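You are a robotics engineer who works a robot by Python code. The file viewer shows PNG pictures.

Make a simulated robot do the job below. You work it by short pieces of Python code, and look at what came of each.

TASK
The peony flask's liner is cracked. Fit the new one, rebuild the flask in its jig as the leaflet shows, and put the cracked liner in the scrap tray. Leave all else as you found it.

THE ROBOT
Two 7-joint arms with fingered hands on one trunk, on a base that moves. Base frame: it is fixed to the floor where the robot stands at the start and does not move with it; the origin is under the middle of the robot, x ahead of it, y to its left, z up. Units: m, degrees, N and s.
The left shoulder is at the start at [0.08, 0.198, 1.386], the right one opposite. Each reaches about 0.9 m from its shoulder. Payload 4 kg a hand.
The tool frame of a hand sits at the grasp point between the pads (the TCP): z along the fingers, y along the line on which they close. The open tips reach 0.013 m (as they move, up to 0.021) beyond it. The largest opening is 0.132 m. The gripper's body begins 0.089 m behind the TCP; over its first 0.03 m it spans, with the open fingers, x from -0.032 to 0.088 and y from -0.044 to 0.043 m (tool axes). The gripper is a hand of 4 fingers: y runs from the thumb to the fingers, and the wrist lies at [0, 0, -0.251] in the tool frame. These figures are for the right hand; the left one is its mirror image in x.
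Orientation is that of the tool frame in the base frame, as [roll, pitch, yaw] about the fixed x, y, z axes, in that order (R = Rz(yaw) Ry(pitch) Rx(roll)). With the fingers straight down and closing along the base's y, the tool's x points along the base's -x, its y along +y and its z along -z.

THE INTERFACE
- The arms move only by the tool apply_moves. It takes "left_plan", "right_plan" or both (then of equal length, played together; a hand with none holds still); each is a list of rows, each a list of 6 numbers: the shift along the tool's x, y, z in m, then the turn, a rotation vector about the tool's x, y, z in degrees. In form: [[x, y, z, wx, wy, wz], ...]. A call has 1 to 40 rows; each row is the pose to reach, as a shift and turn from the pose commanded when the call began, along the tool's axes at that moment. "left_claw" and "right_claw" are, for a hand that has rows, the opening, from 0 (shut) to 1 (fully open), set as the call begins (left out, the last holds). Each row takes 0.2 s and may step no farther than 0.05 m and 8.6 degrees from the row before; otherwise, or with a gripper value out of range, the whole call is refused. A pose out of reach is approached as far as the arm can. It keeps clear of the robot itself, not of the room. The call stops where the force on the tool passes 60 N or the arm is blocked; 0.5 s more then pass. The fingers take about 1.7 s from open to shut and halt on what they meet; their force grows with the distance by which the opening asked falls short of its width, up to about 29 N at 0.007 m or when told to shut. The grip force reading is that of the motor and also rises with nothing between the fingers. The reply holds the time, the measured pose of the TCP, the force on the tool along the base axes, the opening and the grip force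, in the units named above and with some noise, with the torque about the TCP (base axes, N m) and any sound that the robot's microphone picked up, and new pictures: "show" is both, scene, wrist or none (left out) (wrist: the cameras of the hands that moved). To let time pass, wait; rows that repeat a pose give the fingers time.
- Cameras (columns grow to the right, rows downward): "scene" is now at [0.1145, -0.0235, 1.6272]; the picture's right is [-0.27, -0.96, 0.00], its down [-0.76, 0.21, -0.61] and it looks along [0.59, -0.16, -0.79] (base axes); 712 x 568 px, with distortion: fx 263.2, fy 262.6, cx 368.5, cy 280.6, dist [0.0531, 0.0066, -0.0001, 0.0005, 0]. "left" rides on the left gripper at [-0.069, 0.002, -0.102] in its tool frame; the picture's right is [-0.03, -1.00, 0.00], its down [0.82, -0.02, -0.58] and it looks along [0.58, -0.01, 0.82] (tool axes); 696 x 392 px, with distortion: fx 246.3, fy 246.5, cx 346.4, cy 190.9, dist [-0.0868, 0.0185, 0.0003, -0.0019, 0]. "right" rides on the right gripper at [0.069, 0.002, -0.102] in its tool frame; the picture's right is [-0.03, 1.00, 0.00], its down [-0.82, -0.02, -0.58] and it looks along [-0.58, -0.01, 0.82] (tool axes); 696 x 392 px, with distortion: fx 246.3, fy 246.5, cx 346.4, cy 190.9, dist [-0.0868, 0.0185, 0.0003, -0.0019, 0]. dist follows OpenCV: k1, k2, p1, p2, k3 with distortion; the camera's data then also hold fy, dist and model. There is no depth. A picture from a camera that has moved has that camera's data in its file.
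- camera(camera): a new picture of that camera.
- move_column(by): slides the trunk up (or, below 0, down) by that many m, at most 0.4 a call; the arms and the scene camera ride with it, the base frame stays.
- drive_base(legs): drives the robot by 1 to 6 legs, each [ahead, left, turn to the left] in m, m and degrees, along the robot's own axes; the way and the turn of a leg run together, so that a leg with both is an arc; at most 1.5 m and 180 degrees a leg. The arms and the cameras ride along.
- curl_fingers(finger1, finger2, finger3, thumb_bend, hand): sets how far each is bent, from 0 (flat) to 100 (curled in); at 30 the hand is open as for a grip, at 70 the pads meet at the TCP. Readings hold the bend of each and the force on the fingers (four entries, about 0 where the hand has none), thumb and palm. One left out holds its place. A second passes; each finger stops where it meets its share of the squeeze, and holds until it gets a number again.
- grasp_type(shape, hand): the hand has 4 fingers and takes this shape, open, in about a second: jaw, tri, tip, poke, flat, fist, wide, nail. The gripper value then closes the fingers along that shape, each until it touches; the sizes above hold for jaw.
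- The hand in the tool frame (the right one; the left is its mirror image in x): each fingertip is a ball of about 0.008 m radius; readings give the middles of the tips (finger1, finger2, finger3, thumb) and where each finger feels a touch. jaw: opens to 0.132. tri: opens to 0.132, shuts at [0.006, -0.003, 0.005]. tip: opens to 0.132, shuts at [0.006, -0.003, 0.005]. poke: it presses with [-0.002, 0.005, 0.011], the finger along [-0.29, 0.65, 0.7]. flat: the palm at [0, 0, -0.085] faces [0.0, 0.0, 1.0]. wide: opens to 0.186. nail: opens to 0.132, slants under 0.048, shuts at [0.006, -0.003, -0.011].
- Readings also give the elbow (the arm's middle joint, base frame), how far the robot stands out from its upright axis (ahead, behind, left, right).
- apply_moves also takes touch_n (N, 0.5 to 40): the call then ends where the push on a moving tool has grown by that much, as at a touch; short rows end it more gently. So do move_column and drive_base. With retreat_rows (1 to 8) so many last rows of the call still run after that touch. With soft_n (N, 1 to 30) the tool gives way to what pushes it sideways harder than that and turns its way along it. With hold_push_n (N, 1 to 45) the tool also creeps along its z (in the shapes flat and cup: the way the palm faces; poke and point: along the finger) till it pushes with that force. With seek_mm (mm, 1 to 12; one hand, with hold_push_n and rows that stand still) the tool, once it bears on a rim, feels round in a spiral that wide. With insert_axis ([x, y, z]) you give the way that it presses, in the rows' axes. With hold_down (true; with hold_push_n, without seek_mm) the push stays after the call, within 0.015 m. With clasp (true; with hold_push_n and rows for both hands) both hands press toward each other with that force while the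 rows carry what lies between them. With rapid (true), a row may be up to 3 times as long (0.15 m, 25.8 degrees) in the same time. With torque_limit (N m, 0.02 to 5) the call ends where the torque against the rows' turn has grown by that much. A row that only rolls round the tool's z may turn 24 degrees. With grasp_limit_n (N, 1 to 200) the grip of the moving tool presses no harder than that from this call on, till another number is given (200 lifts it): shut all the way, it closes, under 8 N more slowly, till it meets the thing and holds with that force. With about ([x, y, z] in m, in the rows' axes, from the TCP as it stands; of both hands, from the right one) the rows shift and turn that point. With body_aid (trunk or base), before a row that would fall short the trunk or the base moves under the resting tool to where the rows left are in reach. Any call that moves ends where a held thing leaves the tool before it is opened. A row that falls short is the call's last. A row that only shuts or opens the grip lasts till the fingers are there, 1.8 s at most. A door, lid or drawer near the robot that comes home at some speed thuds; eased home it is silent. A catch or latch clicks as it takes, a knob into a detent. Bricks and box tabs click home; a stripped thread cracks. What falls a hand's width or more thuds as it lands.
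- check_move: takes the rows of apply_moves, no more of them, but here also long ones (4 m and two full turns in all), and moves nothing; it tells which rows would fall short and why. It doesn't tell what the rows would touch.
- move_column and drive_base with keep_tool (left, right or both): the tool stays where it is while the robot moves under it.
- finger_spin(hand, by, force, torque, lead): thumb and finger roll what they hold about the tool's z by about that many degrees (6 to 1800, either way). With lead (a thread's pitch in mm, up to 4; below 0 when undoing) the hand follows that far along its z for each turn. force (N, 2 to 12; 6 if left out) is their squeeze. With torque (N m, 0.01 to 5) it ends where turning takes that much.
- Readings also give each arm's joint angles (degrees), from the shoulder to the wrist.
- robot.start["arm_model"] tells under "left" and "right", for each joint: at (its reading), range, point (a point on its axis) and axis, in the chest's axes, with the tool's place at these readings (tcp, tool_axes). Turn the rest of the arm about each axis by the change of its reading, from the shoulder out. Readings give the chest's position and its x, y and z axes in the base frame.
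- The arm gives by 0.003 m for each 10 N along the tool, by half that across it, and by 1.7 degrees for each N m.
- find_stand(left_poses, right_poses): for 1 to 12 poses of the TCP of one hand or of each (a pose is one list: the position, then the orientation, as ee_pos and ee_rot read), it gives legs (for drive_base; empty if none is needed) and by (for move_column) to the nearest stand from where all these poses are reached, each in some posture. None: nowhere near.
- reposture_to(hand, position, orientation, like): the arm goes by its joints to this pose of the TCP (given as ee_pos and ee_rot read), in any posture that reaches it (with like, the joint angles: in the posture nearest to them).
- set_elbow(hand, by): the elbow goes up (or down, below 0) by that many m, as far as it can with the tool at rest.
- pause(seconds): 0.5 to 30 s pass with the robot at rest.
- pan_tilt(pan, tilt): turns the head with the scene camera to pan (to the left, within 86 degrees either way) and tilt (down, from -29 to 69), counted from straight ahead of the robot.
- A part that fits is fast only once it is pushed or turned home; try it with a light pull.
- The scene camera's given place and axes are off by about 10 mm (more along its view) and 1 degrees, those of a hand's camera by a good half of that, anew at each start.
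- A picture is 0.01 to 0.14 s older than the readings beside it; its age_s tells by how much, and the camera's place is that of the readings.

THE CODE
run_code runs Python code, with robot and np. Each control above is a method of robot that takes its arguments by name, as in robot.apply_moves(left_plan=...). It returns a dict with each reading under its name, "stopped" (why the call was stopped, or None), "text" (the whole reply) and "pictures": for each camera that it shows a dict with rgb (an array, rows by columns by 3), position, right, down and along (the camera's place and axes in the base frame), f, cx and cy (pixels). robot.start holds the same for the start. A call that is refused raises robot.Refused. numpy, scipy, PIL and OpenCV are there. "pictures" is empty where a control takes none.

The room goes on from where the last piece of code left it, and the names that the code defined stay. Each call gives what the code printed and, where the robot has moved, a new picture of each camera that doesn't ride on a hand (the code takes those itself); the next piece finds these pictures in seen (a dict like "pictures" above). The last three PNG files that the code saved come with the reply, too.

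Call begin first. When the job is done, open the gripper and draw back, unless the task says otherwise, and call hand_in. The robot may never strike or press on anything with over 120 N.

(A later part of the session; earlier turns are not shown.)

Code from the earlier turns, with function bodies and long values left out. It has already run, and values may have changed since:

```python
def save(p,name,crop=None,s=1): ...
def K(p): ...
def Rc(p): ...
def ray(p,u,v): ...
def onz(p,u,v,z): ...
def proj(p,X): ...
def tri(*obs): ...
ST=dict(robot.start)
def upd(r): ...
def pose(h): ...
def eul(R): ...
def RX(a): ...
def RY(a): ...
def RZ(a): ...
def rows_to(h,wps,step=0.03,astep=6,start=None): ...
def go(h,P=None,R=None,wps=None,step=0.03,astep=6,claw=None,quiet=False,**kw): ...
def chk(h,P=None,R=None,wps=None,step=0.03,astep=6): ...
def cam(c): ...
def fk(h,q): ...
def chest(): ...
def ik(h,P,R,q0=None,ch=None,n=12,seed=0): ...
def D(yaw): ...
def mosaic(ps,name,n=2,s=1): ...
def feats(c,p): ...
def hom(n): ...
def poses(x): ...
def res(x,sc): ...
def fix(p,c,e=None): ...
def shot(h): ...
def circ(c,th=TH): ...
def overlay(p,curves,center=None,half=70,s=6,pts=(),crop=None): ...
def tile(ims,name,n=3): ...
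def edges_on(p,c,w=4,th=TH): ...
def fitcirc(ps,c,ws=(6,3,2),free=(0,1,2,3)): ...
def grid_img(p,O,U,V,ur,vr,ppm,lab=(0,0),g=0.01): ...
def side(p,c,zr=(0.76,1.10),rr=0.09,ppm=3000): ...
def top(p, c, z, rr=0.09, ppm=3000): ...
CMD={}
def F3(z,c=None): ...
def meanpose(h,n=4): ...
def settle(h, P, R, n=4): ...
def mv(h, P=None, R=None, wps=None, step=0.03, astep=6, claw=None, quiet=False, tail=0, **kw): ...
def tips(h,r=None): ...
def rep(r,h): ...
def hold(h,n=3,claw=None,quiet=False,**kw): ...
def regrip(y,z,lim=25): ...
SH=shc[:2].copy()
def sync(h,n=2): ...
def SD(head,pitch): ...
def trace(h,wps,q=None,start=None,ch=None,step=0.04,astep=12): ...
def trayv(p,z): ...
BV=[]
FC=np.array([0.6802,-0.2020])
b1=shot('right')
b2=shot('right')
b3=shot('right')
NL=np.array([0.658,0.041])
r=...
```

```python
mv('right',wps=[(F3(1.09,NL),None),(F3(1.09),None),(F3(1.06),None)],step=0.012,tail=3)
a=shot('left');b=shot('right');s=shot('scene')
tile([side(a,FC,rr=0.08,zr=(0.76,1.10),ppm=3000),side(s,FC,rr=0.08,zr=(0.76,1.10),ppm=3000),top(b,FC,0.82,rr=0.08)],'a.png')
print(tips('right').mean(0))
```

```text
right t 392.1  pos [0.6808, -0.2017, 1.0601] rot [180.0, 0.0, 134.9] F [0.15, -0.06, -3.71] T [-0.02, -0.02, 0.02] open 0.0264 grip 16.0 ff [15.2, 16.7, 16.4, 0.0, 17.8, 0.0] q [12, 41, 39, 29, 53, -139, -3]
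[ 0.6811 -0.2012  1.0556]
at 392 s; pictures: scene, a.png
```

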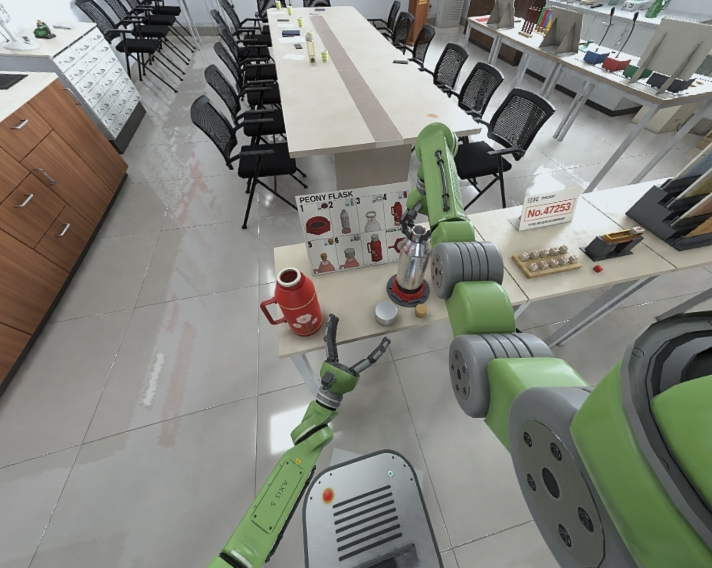

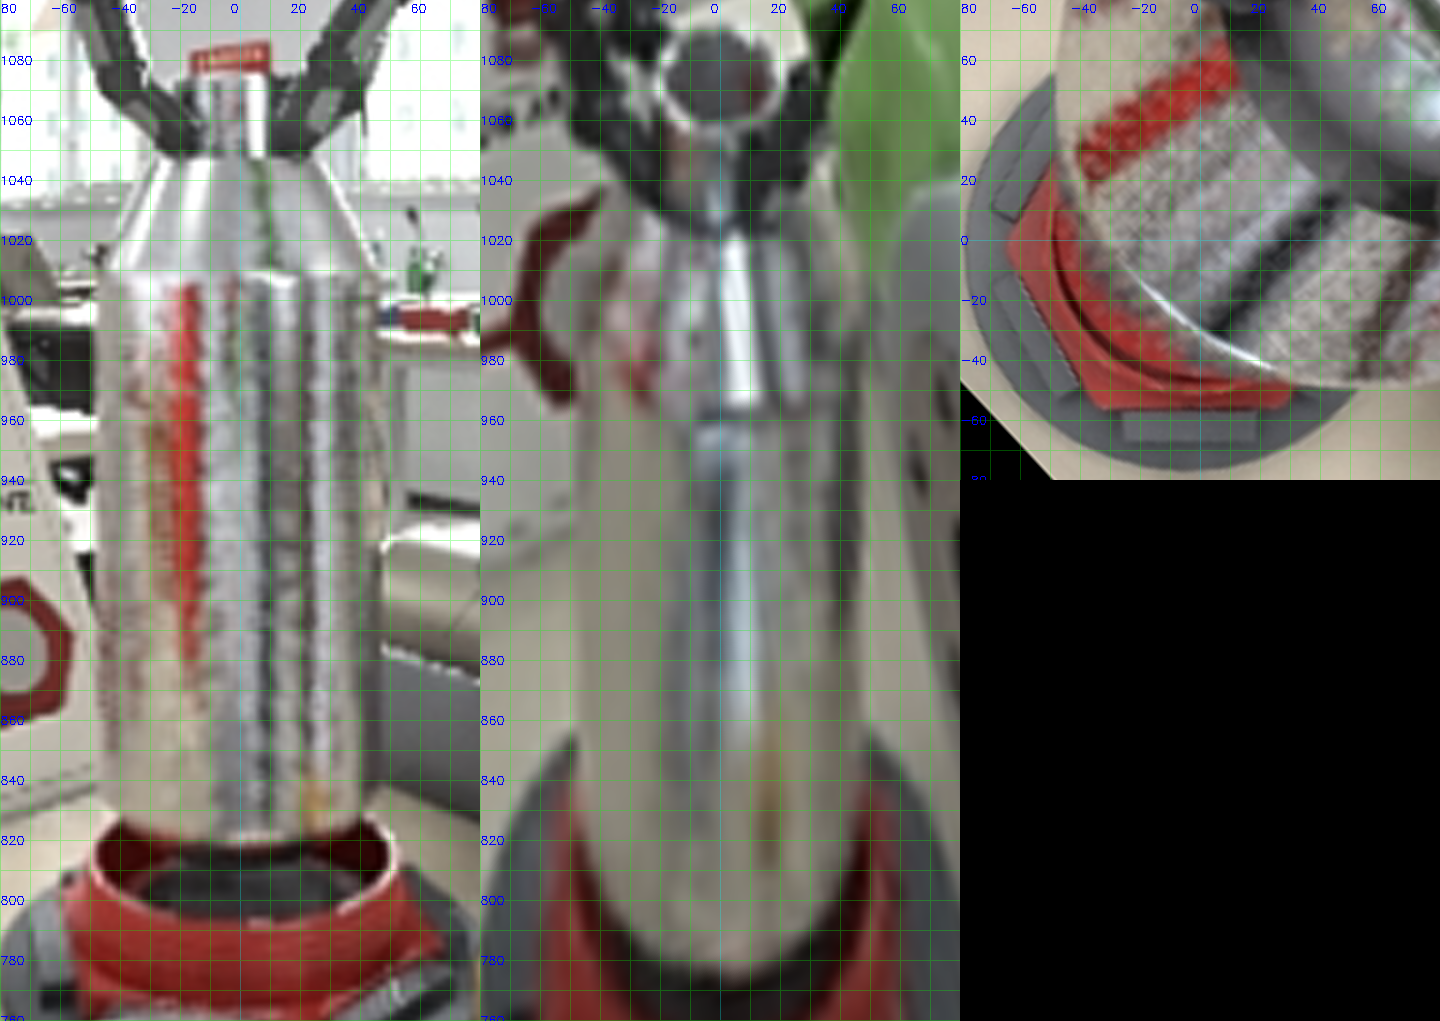

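```python
r=mv('right',F3(1.030,FC+[-0.0005,-0.0005]),step=0.0015,touch_n=4.5)
r=hold('right',3)
a=shot('left')
tile([side(a,FC,rr=0.08,zr=(0.76,1.10),ppm=3000)],'a.png')
```

```text
!! ["stopped in row 21 (right hand): the force on the tool changed by as much as was asked; the commanded pose now lies on the row's line, as far along as the tool got"]
right t 396.8 STOP pos [0.6775, -0.2026, 1.0353] rot [180.0, 0.0, 134.9] F [-0.2, -0.2, -1.5] T [-0.02, -0.01, -0.02] open 0.0264 grip 16.4 ff [15.2, 16.9, 16.6, 0.1, 18.1, 0.1] q [12, 39, 36, 31, 50, -135, -6]
right t 397.9  pos [0.6774, -0.2026, 1.0353] rot [180.0, 0.0, 134.9] F [-0.23, -0.09, -1.45] T [0.06, -0.01, 0.03] open 0.0264 grip 16.1 ff [15.2, 17.0, 16.4, 0.0, 18.0, 0.0] q [12, 39, 36, 31, 50, -135, -6]
   touch [[0.0155, 0.0183, 0.0046], [-0.0149, 0.0166, 0.0043], [-0.0155, -0.0164, 0.0051], [0.0144, -0.0143, 0.0047]]
at 398 s; pictures: scene, a.png
```

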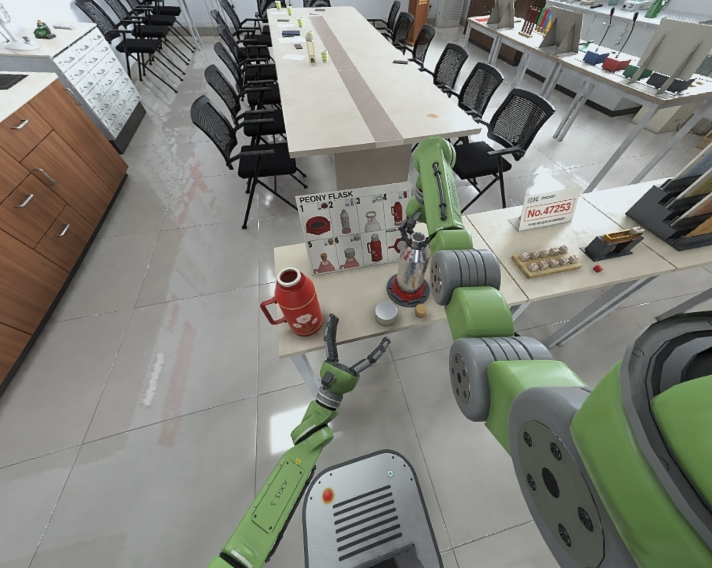

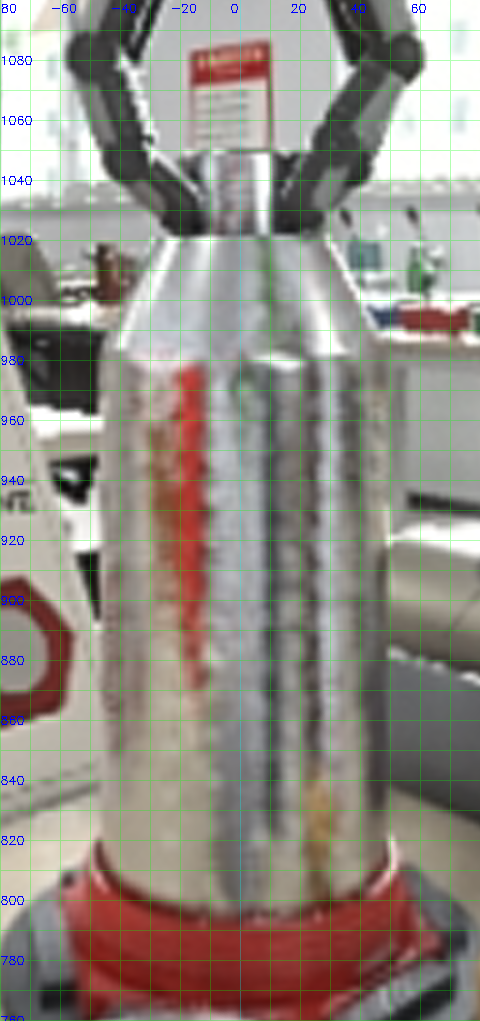

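```python
r=mv('right',F3(1.0328,FC+[-0.0005,-0.0003]),step=0.001,tail=3)
r=mv('right',F3(1.0348,FC+[-0.0005,-0.0003]),step=0.001,tail=2)
hold('right',6,claw=0.55)
mv('right',F3(1.085),step=0.01,tail=1)
b1=shot('right');a=shot('left')
mv('right',F3(1.085),D(240),tail=1,astep=8);b2=shot('right')
mv('right',F3(1.085),D(315),tail=1,astep=8);b3=shot('right')
ims=[top(b,FC,1.047,rr=0.05,ppm=5000) for b in(b1,b2,b3)]+[side(a,FC,rr=0.05,zr=(0.98,1.08),ppm=5000)]
mv('right',wps=[(F3(1.095,NL),None),(F3(1.08,SH),None)],step=0.02,tail=1)
b=shot('right');ims.append(top(b,SH,1.037,rr=0.05,ppm=5000))
rg=fitcirc([b],[*SH,1.037,0.031],ws=(4,2),free=(0,1,3))
tile(ims,'a.png')
```

```text
right t 399.8  pos [0.6791, -0.2014, 1.0363] rot [180.0, 0.0, 134.9] F [-0.66, -0.53, 2.45] T [0.01, 0.07, 0.0] open 0.0261 grip 15.8 ff [15.3, 16.9, 16.7, 0.1, 18.5, 0.0] q [12, 40, 35, 31, 50, -135, -7]
right t 401.3  pos [0.68, -0.2017, 1.0347] rot [-179.9, 0.0, 134.9] F [-0.63, -0.59, 1.03] T [0.0, 0.04, -0.02] open 0.0261 grip 15.9 ff [15.4, 17.0, 16.9, 0.0, 18.3, 0.0] q [12, 40, 35, 31, 50, -135, -7]
right t 404.7  pos [0.6804, -0.202, 1.0351] rot [180.0, 0.0, 134.9] F [-0.05, -0.17, -0.44] T [0.0, 0.0, -0.02] open 0.0718 grip 0.0 ff [0.0, 0.0, 0.0, 0.0, 0.0, 0.0] q [12, 40, 35, 31, 50, -135, -7]
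   touch None
right t 406.4  pos [0.6807, -0.2016, 1.0853] rot [180.0, 0.0, 134.9] F [0.0, 0.0, 0.1] T [0.01, 0.01, 0.01] open 0.0718 grip 0.1 ff [0.1, 0.0, 0.1, 0.1, 0.1, 0.0] q [12, 42, 42, 26, 55, -141, -2]
right t 409.1  pos [0.6812, -0.2012, 1.0852] rot [179.9, -0.1, 60.0] F [-0.8, -0.2, 0.6] T [0.01, 0.0, -0.01] open 0.0718 grip 0.0 ff [0.1, 0.0, 0.1, 0.1, 0.0, 0.0] q [12, 42, 50, 13, 50, -134, 68]
right t 411.7  pos [0.6817, -0.2016, 1.0849] rot [179.9, -0.2, 135.2] F [0.2, -0.3, 0.6] T [0.0, 0.0, -0.03] open 0.0718 grip 0.0 ff [0.0, 0.1, 0.1, 0.0, 0.1, 0.0] q [12, 43, 39, 28, 57, -144, 0]
right t 417.0  pos [0.6367, 0.1876, 1.0795] rot [-180.0, 0.0, 135.1] F [-0.1, 0.4, -0.7] T [0.01, 0.0, -0.01] open 0.0718 grip 0.0 ff [0.0, 0.0, 0.0, 0.0, 0.1, 0.0] q [-26, 45, 42, 19, 51, -136, 33]
circle [0.6354 0.1874 1.037  0.031 ] med 0.21632560037738185 83
at 417 s; pictures: scene, a.png
```

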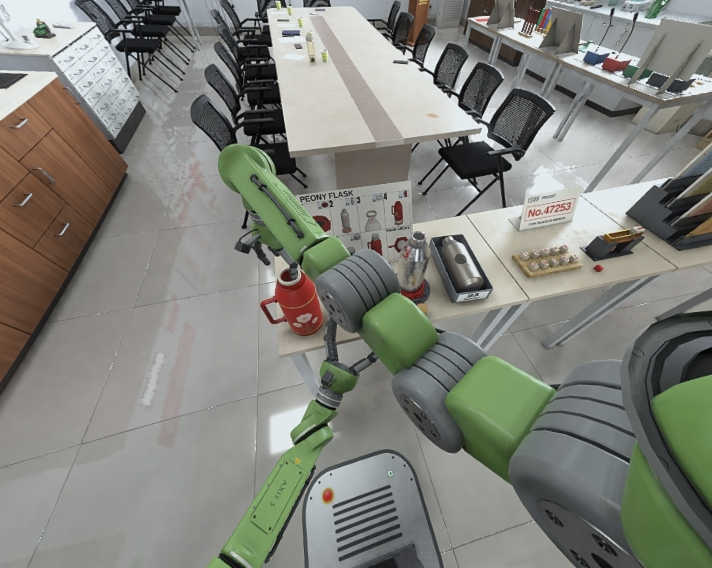

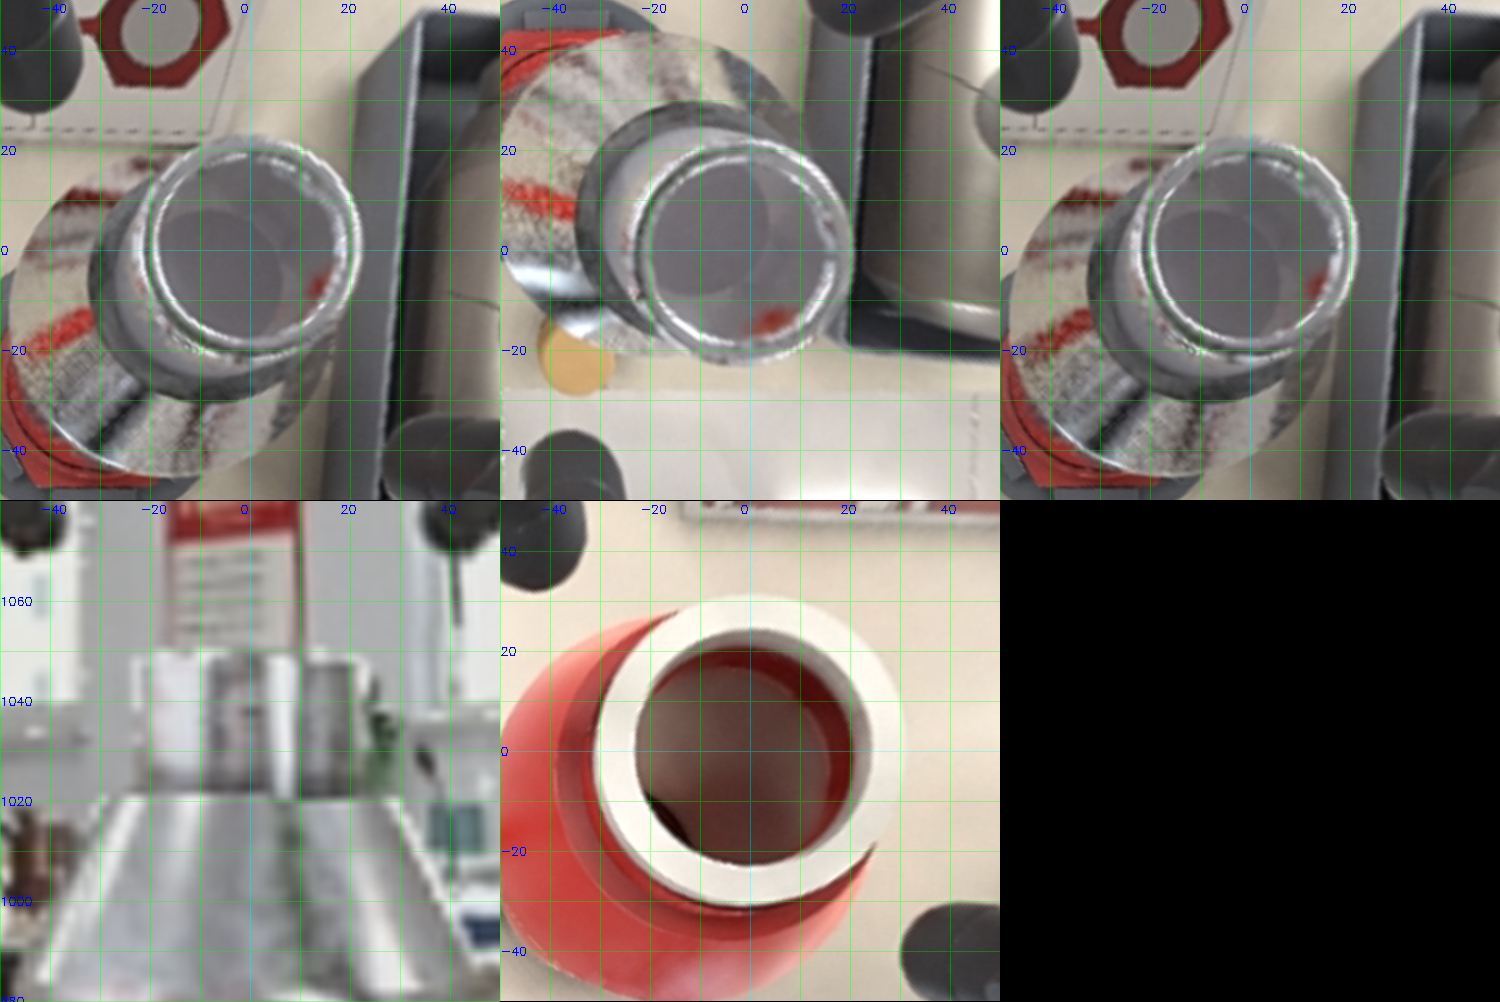

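```python
LM=np.array([0.6802,-0.2013])
RG=rg[:2]
r=mv('right',F3(1.0392,RG+[-0.0008,0]),step=0.005,touch_n=3,claw=0.55)
print(tips('right').mean(0))
ims=[side(shot('left'),SH,rr=0.06,zr=(1.0,1.08),ppm=5000)]
hold('right',8,claw=0,grasp_limit_n=7)
print(tips('right'))
ims.append(side(shot('left'),SH,rr=0.06,zr=(1.0,1.08),ppm=5000))
r=mv('right',F3(1.048,RG+[-0.0008,0]),step=0.0015,tail=3)
print(r['right_touch'])
ims.append(side(shot('left'),SH,rr=0.06,zr=(1.0,1.08),ppm=5000))
ims.append(top(shot('right'),SH,1.046,rr=0.05,ppm=5000))
tile(ims,'a.png',n=2)
```

```text
right t 419.2  pos [0.635, 0.1867, 1.0367] rot [-179.9, 0.0, 135.1] F [0.2, -0.1, 0.4] T [-0.02, -0.01, 0.01] open 0.0718 grip 0.1 ff [0.0, 0.0, 0.0, 0.0, 0.0, 0.0] q [-26, 42, 39, 22, 47, -130, 29]
[0.6351 0.1864 1.0313]
right t 421.9  pos [0.636, 0.1871, 1.0389] rot [179.9, 0.0, 135.1] F [0.28, -0.31, 1.21] T [-0.01, -0.02, 0.01] open 0.0456 grip 6.9 ff [5.6, 5.4, 7.3, 0.1, 2.7, 0.0] q [-26, 42, 39, 22, 47, -130, 29]
   touch [[0.0163, 0.0247, 0.0057], [-0.0167, 0.0225, 0.0072], [-0.0165, -0.028, 0.0059], [0.0174, -0.028, 0.0048]]
[[0.6438 0.2203 1.0336]
 [0.6689 0.1945 1.0339]
 [0.626  0.1517 1.0332]
 [0.6019 0.1794 1.0341]]
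right t 423.8  pos [0.6349, 0.1871, 1.0452] rot [-180.0, 0.0, 135.1] F [0.04, 0.17, -0.09] T [0.0, 0.0, 0.02] open 0.0456 grip 6.6 ff [5.7, 4.8, 7.1, 0.1, 2.9, 0.0] q [-26, 42, 40, 22, 48, -131, 29]
[[0.0157, 0.0243, 0.0053], [-0.0143, 0.0206, 0.0046], [-0.0157, -0.027, 0.0052], [0.0167, -0.0282, 0.0054]]
at 424 s; pictures: scene, a.png
```

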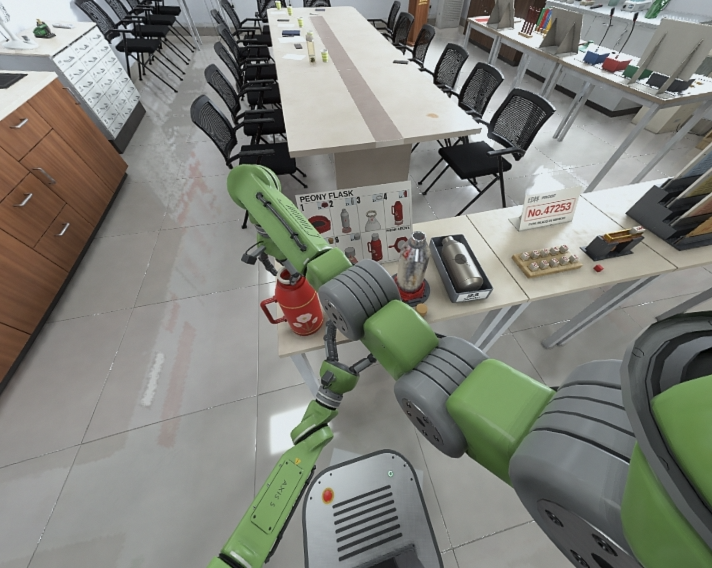

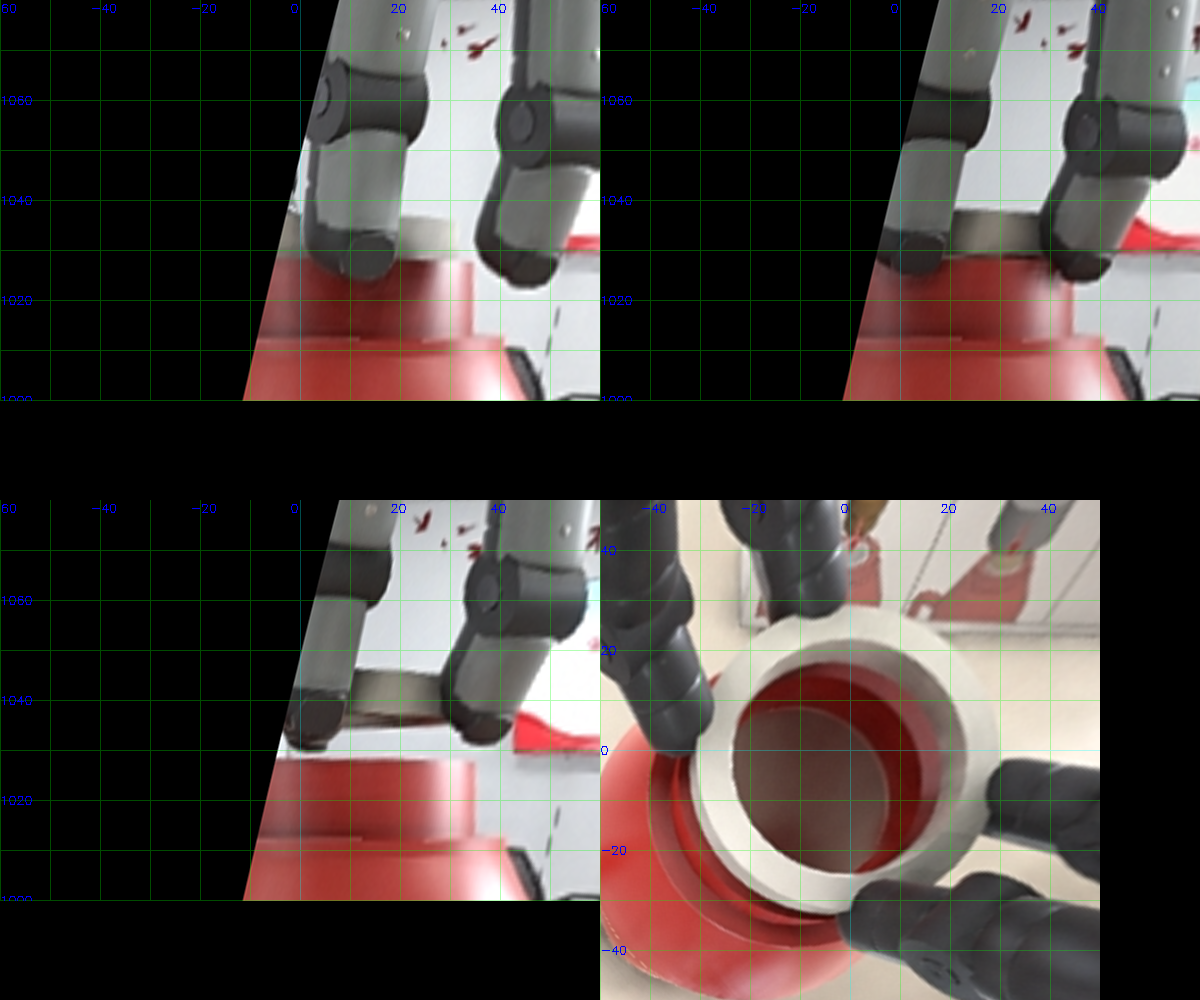

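```python
mv('right',wps=[(F3(1.085,SH),None),(F3(1.09,NL),None),(F3(1.09,LM),None),(F3(1.064,LM),None)],step=0.018,tail=2)
def ringcheck():
    upd(robot.pause(seconds=0.5));b=shot('right');a=shot('left');zt=ST['right_ee_pos'][2]
    tp=tips('right').mean(0)
    rr=fitcirc([b],[tp[0],tp[1],zt,0.0312],ws=(5,3,2),free=(0,1))
    print('tcp',ST['right_ee_pos'],'tips',tp,'ring-LM',(rr[:2]-LM)*1000)
    tile([top(b,LM,zt,rr=0.045,ppm=6000),top(b,LM,1.047,rr=0.045,ppm=6000),side(a,LM,rr=0.045,zr=(1.0,1.09),ppm=6000)],'a.png')
ringcheck()
```

```text
right t 431.0  pos [0.6821, -0.2027, 1.0635] rot [-179.9, 0.4, 135.2] F [0.07, -0.08, 0.17] T [-0.03, 0.01, 0.0] open 0.0456 grip 6.9 ff [5.9, 5.2, 7.8, 0.1, 3.9, 0.1] q [12, 41, 38, 30, 54, -140, -3]
circle [ 0.6789 -0.2013  1.0633  0.0312] med 1.1237799555070738 66
tcp [0.682, -0.2023, 1.0633] tips [ 0.6807 -0.2032  1.0582] ring-LM [-1.2763  0.0243]
at 432 s; pictures: scene, a.png
```

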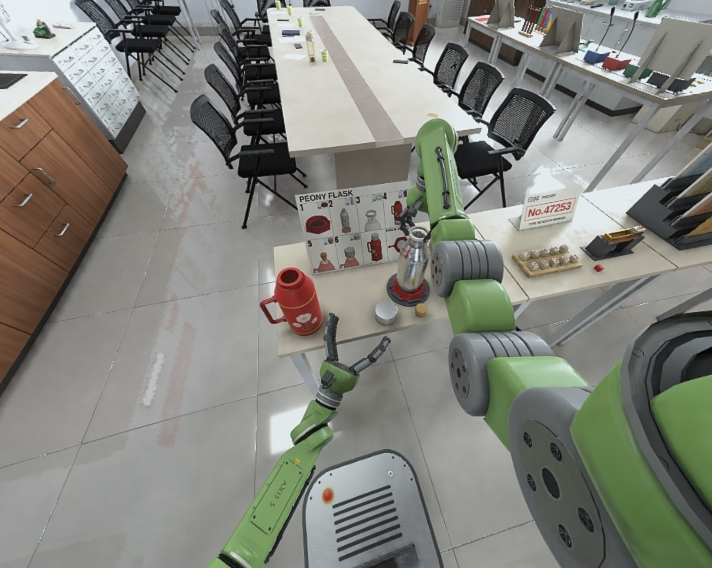

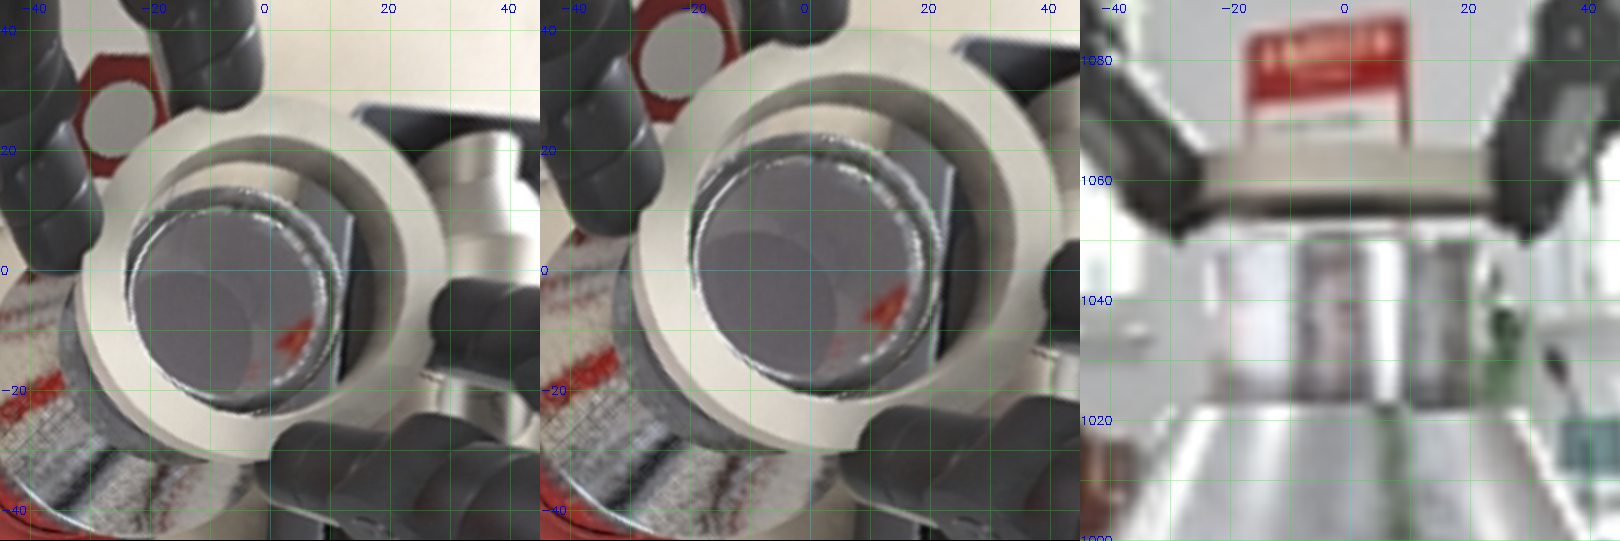

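```python
r=mv('right',F3(1.045,LM),step=0.001,touch_n=1.8)
ringcheck()
```

```text
right t 435.8  pos [0.6818, -0.201, 1.044] rot [-179.7, 0.3, 135.1] F [0.2, 0.2, -1.0] T [-0.03, -0.04, 0.0] open 0.0457 grip 6.7 ff [6.2, 5.3, 7.7, 0.0, 4.0, 0.0] q [12, 41, 36, 31, 52, -137, -5]
circle [ 0.6783 -0.2     1.0442  0.0312] med 0.6342575046262908 65
tcp [0.6818, -0.2009, 1.0442] tips [ 0.6805 -0.2018  1.0391] ring-LM [-1.9236  1.3449]
at 436 s; pictures: scene, a.png
```

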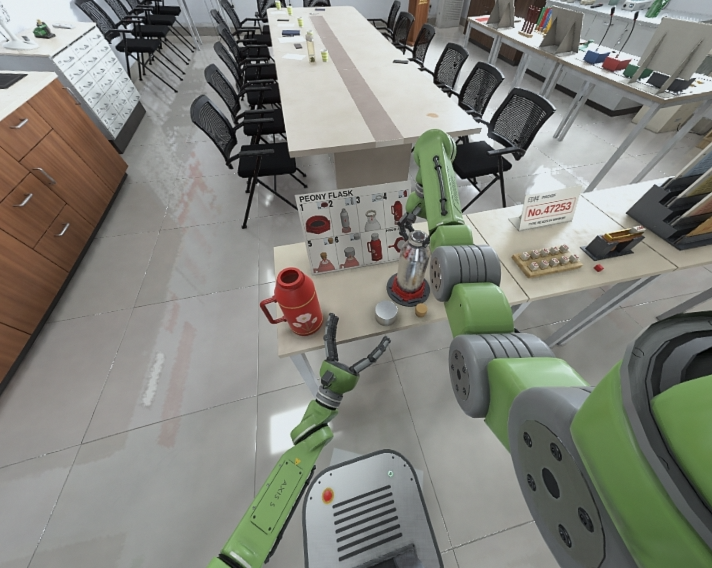

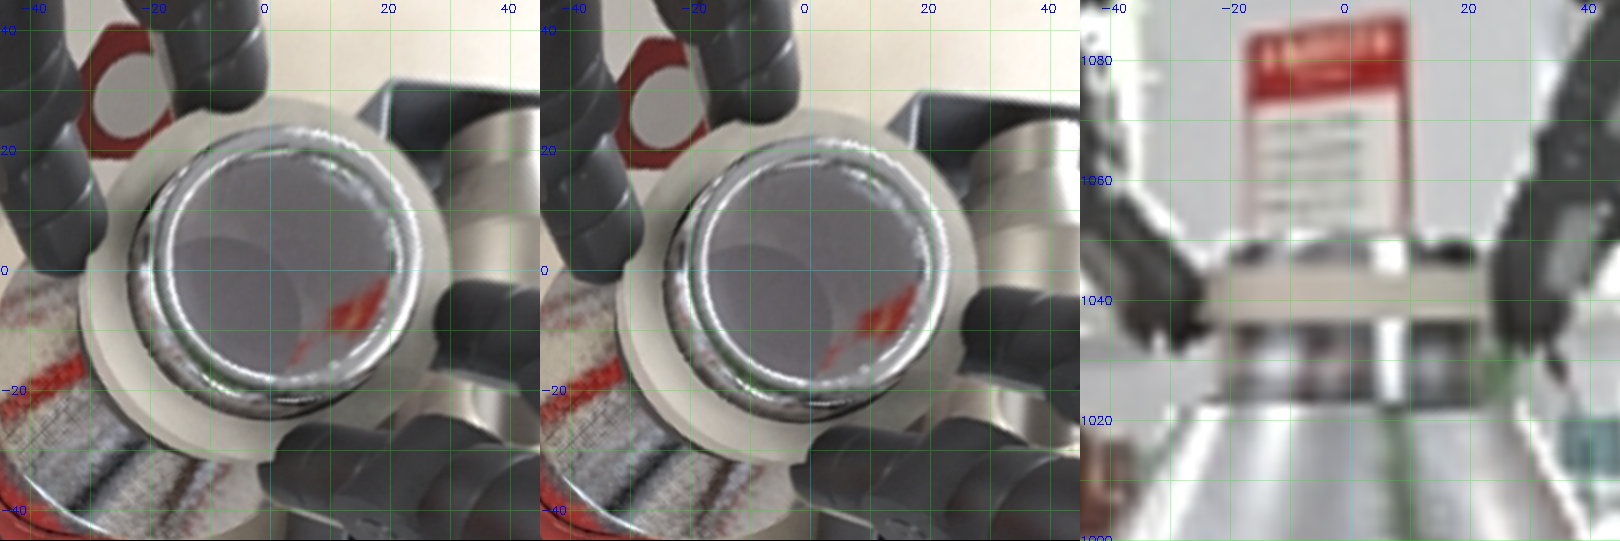

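```python
r=mv('right',F3(1.026,LM),step=0.001,touch_n=2.5)
r=hold('right',3)
hold('right',6,claw=0.6)
mv('right',F3(1.085,LM),step=0.01,tail=1)
b=shot('right');a=shot('left')
tile([top(b,LM,1.028,rr=0.045,ppm=6000),side(a,LM,rr=0.045,zr=(1.0,1.09),ppm=6000)],'a.png')
```

```text
!! ["stopped in row 18 (right hand): the force on the tool changed by as much as was asked; the commanded pose now lies on the row's line, as far along as the tool got"]
right t 440.4 STOP pos [0.6817, -0.2012, 1.0309] rot [-179.8, 0.3, 135.1] F [0.9, -1.2, 1.5] T [0.0, -0.02, 0.01] open 0.0457 grip 7.4 ff [6.3, 5.5, 8.0, 0.0, 4.0, 0.0] q [12, 40, 34, 32, 50, -135, -7]
right t 441.0  pos [0.6812, -0.201, 1.0297] rot [-179.8, 0.3, 135.1] F [0.36, -0.36, 0.75] T [0.01, 0.0, 0.0] open 0.0455 grip 7.2 ff [6.2, 5.6, 8.2, 0.1, 4.0, 0.0] q [12, 40, 34, 32, 50, -135, -7]
   touch [[0.0162, 0.0247, 0.0055], [-0.0165, 0.0232, 0.0055], [-0.0169, -0.0272, 0.0049], [0.017, -0.028, 0.0049]]
right t 443.4  pos [0.6812, -0.2008, 1.0296] rot [-179.7, 0.3, 135.1] F [-0.16, 0.01, 0.14] T [-0.05, -0.01, 0.0] open 0.0775 grip 0.1 ff [0.1, 0.0, 0.1, 0.0, 0.1, 0.0] q [12, 40, 34, 32, 50, -135, -7]
   touch None
right t 445.1  pos [0.6796, -0.2014, 1.0859] rot [-179.7, 0.3, 135.1] F [-0.1, 0.4, 0.0] T [0.0, -0.03, -0.01] open 0.0775 grip 0.1 ff [0.0, 0.1, 0.0, 0.0, 0.0, 0.0] q [12, 42, 42, 26, 56, -143, -1]
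at 445 s; pictures: scene, a.png
```

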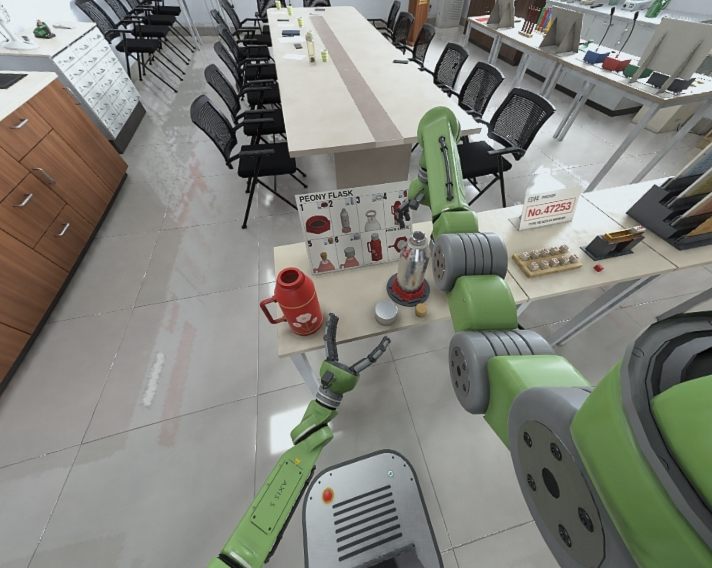

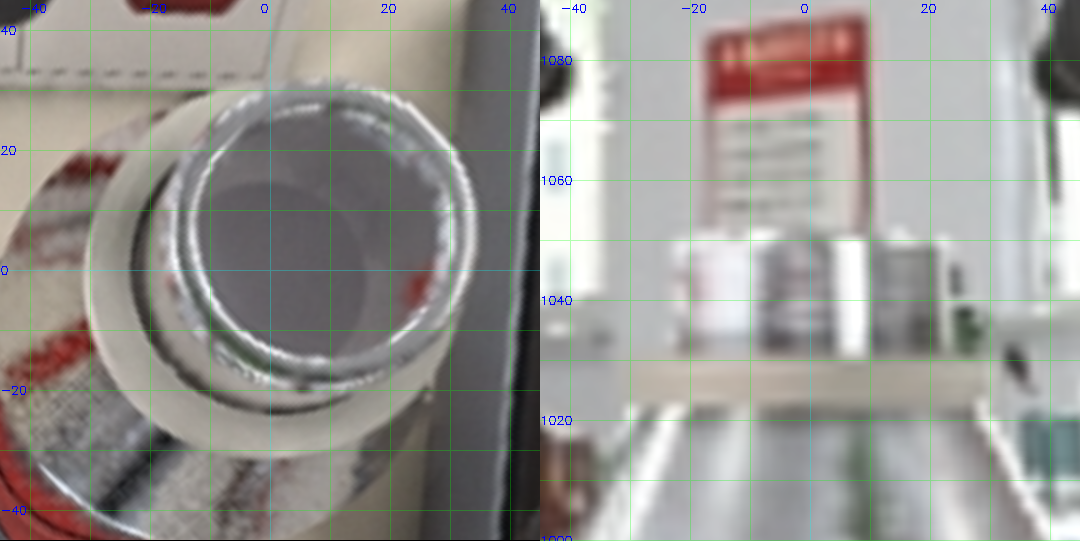

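```python
mv('right',wps=[(F3(1.095,NL),None),(F3(1.08,SH),D(280))],step=0.02,tail=1,claw=1.0)
b=shot('right')
shc=fitcirc([b],[*SH,1.029,0.033],ws=(4,3,2),free=(0,1,3))
SH=shc[:2].copy()
r=mv('right',F3(0.9595,SH),step=0.005,touch_n=4)
if not r['stopped']:
    hold('right',8,claw=0,grasp_limit_n=20)
    print(tips('right').mean(0))
    r=mv('right',F3(0.975,SH),step=0.003,tail=3)
tile([top(b,SH,1.029,rr=0.12,ppm=2200),side(shot('left'),SH,rr=0.08,zr=(0.76,1.08),ppm=2200)],'a.png')
```

```text
right t 450.6  pos [0.6343, 0.1872, 1.0807] rot [-179.9, -0.4, 99.9] F [0.3, -0.2, -0.3] T [0.04, 0.02, 0.0] open 0.1307 grip 0.0 ff [0.1, 0.0, 0.1, 0.0, 0.0, 0.1] q [-26, 44, 47, 14, 50, -134, 66]
circle [0.6355 0.1872 1.029  0.0328] med 0.23420594419539242 90
right t 456.1  pos [0.6349, 0.1868, 0.9594] rot [-180.0, -0.4, 99.9] F [-0.2, -0.3, -0.4] T [-0.02, 0.02, 0.03] open 0.1307 grip 0.1 ff [0.0, 0.0, 0.1, 0.0, 0.0, 0.0] q [-26, 41, 32, 20, 39, -115, 55]
right t 458.9  pos [0.6348, 0.1867, 0.9592] rot [-179.9, -0.5, 99.9] F [0.02, -0.22, 0.0] T [0.03, 0.07, 0.02] open 0.1003 grip 20.0 ff [18.8, 18.3, 19.7, 0.1, 17.1, 0.0] q [-26, 41, 32, 20, 39, -115, 55]
   touch [[0.0188, 0.0533, 0.0048], [-0.017, 0.0531, 0.0054], [-0.0186, -0.055, 0.0048], [0.0168, -0.0548, 0.0021]]
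[0.6338 0.1867 0.9538]
right t 460.8  pos [0.6354, 0.1861, 0.9743] rot [-180.0, -0.4, 99.9] F [0.01, 0.1, -2.81] T [-0.01, 0.01, 0.01] open 0.1003 grip 20.1 ff [18.9, 18.4, 19.7, 0.0, 17.4, 0.1] q [-26, 41, 35, 20, 40, -118, 56]
at 461 s; pictures: scene, a.png
```

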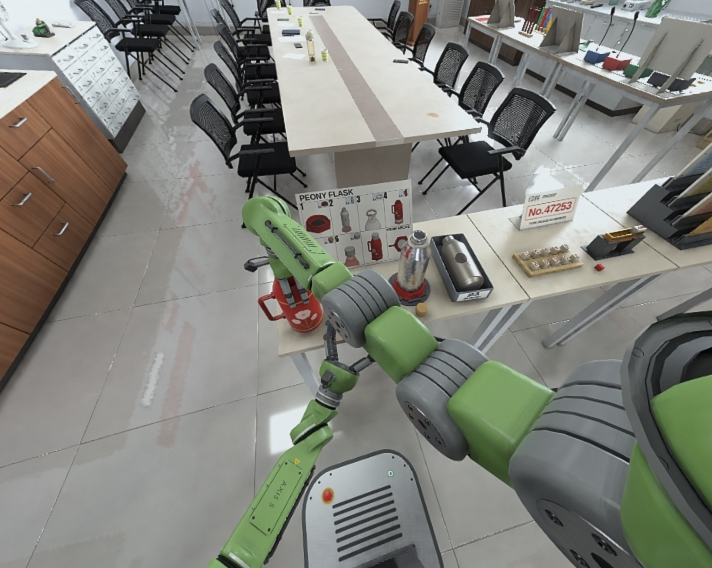

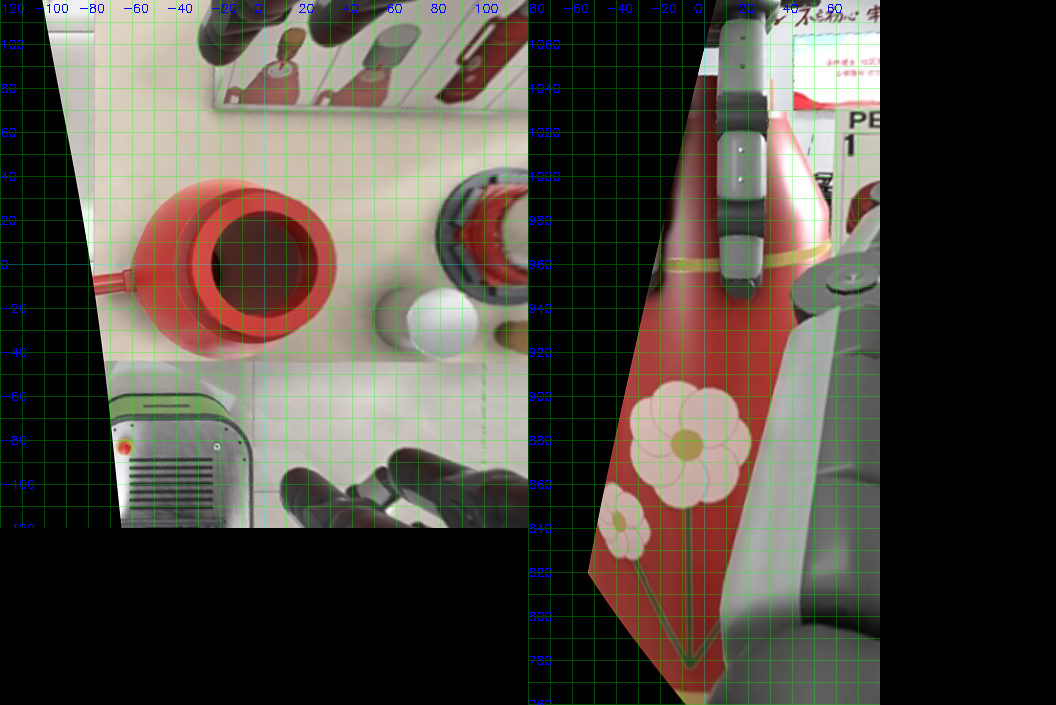

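```python
wp=[(F3(1.255,SH),None),([0.69,0.04,1.26],None),([0.695,-0.1,1.26],None),(F3(1.26),None),(F3(1.245),None)]
c=chk('right',wps=wp,step=0.02)
if 'every row' in c['text']:
    r=mv('right',wps=wp,step=0.02,tail=2)
    a=shot('left');s=shot('scene');b=shot('right')
    tile([side(a,FC,rr=0.08,zr=(0.92,1.2),ppm=3400),side(s,FC,rr=0.08,zr=(0.92,1.2),ppm=3400)],'a.png')
    print(tips('right').mean(0),a['position'],s['position'])
```

```text
every row is in reach
right fingertips at the last pose, as now bent (base frame): [[0.735, -0.172, 1.242], [0.74, -0.208, 1.242], [0.626, -0.228, 1.242], [0.619, -0.193, 1.241]]
right t 469.8  pos [0.6781, -0.2026, 1.2421] rot [-179.9, -0.5, 99.9] F [-0.1, 0.18, -2.69] T [-0.06, -0.01, 0.0] open 0.1 grip 19.7 ff [19.0, 18.8, 19.7, 0.0, 18.3, 0.1] q [13, 64, 47, 6, 72, -162, 50]
[ 0.6771 -0.2026  1.2367] [0.359  0.1173 1.0208] [0.1434 0.0875 1.5914]
at 470 s; pictures: scene, a.png
```

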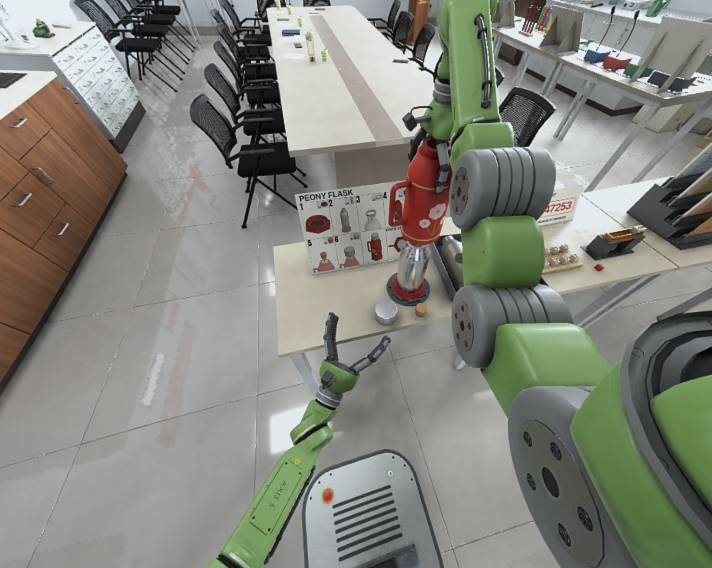

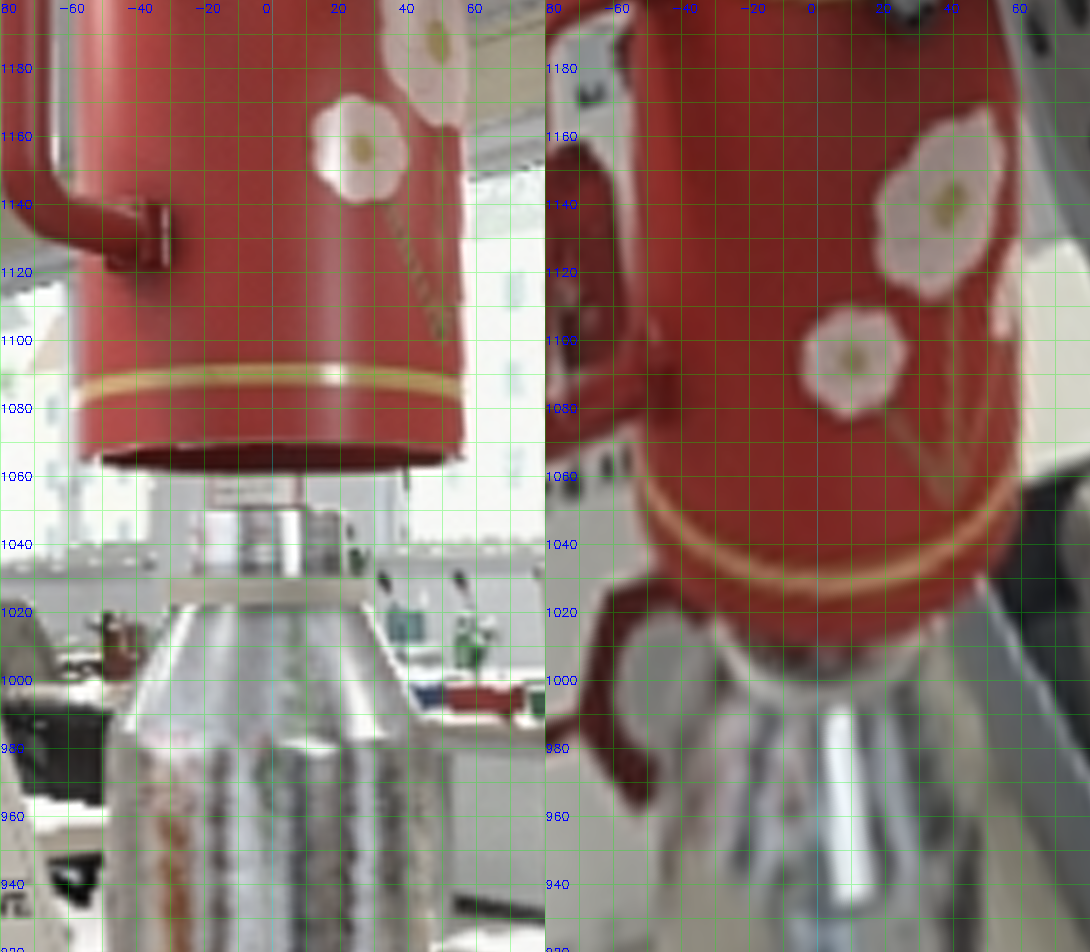

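```python
ims=[]
for z in (1.13,1.03,1.0):
    r=mv('right',F3(z,FC+[0.0005,0.0003]),step=0.004,tail=2,touch_n=3)
    ims.append(side(shot('left'),FC,rr=0.08,zr=(0.76,1.1),ppm=2800))
    if r['stopped']:break
ims.append(top(shot('right'),FC,0.82,rr=0.08,ppm=2800))
tile(ims,'a.png',n=4)
```

```text
right t 476.5  pos [0.68, -0.203, 1.1286] rot [-180.0, -0.5, 99.9] F [0.09, 0.15, -2.51] T [-0.04, -0.02, 0.0] open 0.1 grip 20.0 ff [19.3, 18.8, 19.8, 0.0, 18.3, 0.0] q [13, 46, 46, 20, 60, -148, 38]
right t 482.4  pos [0.6811, -0.2012, 1.0281] rot [-180.0, -0.4, 99.9] F [0.02, -0.2, -2.99] T [-0.08, 0.01, 0.03] open 0.1 grip 20.0 ff [19.1, 18.8, 19.9, 0.1, 18.2, 0.0] q [12, 40, 35, 30, 50, -133, 27]
right t 484.9  pos [0.6806, -0.2004, 0.998] rot [-180.0, -0.4, 99.9] F [0.2, 0.19, -2.9] T [-0.03, -0.02, -0.02] open 0.1 grip 20.2 ff [19.2, 18.8, 19.8, 0.1, 18.2, 0.0] q [12, 39, 32, 31, 46, -128, 24]
at 485 s; pictures: scene, a.png
```

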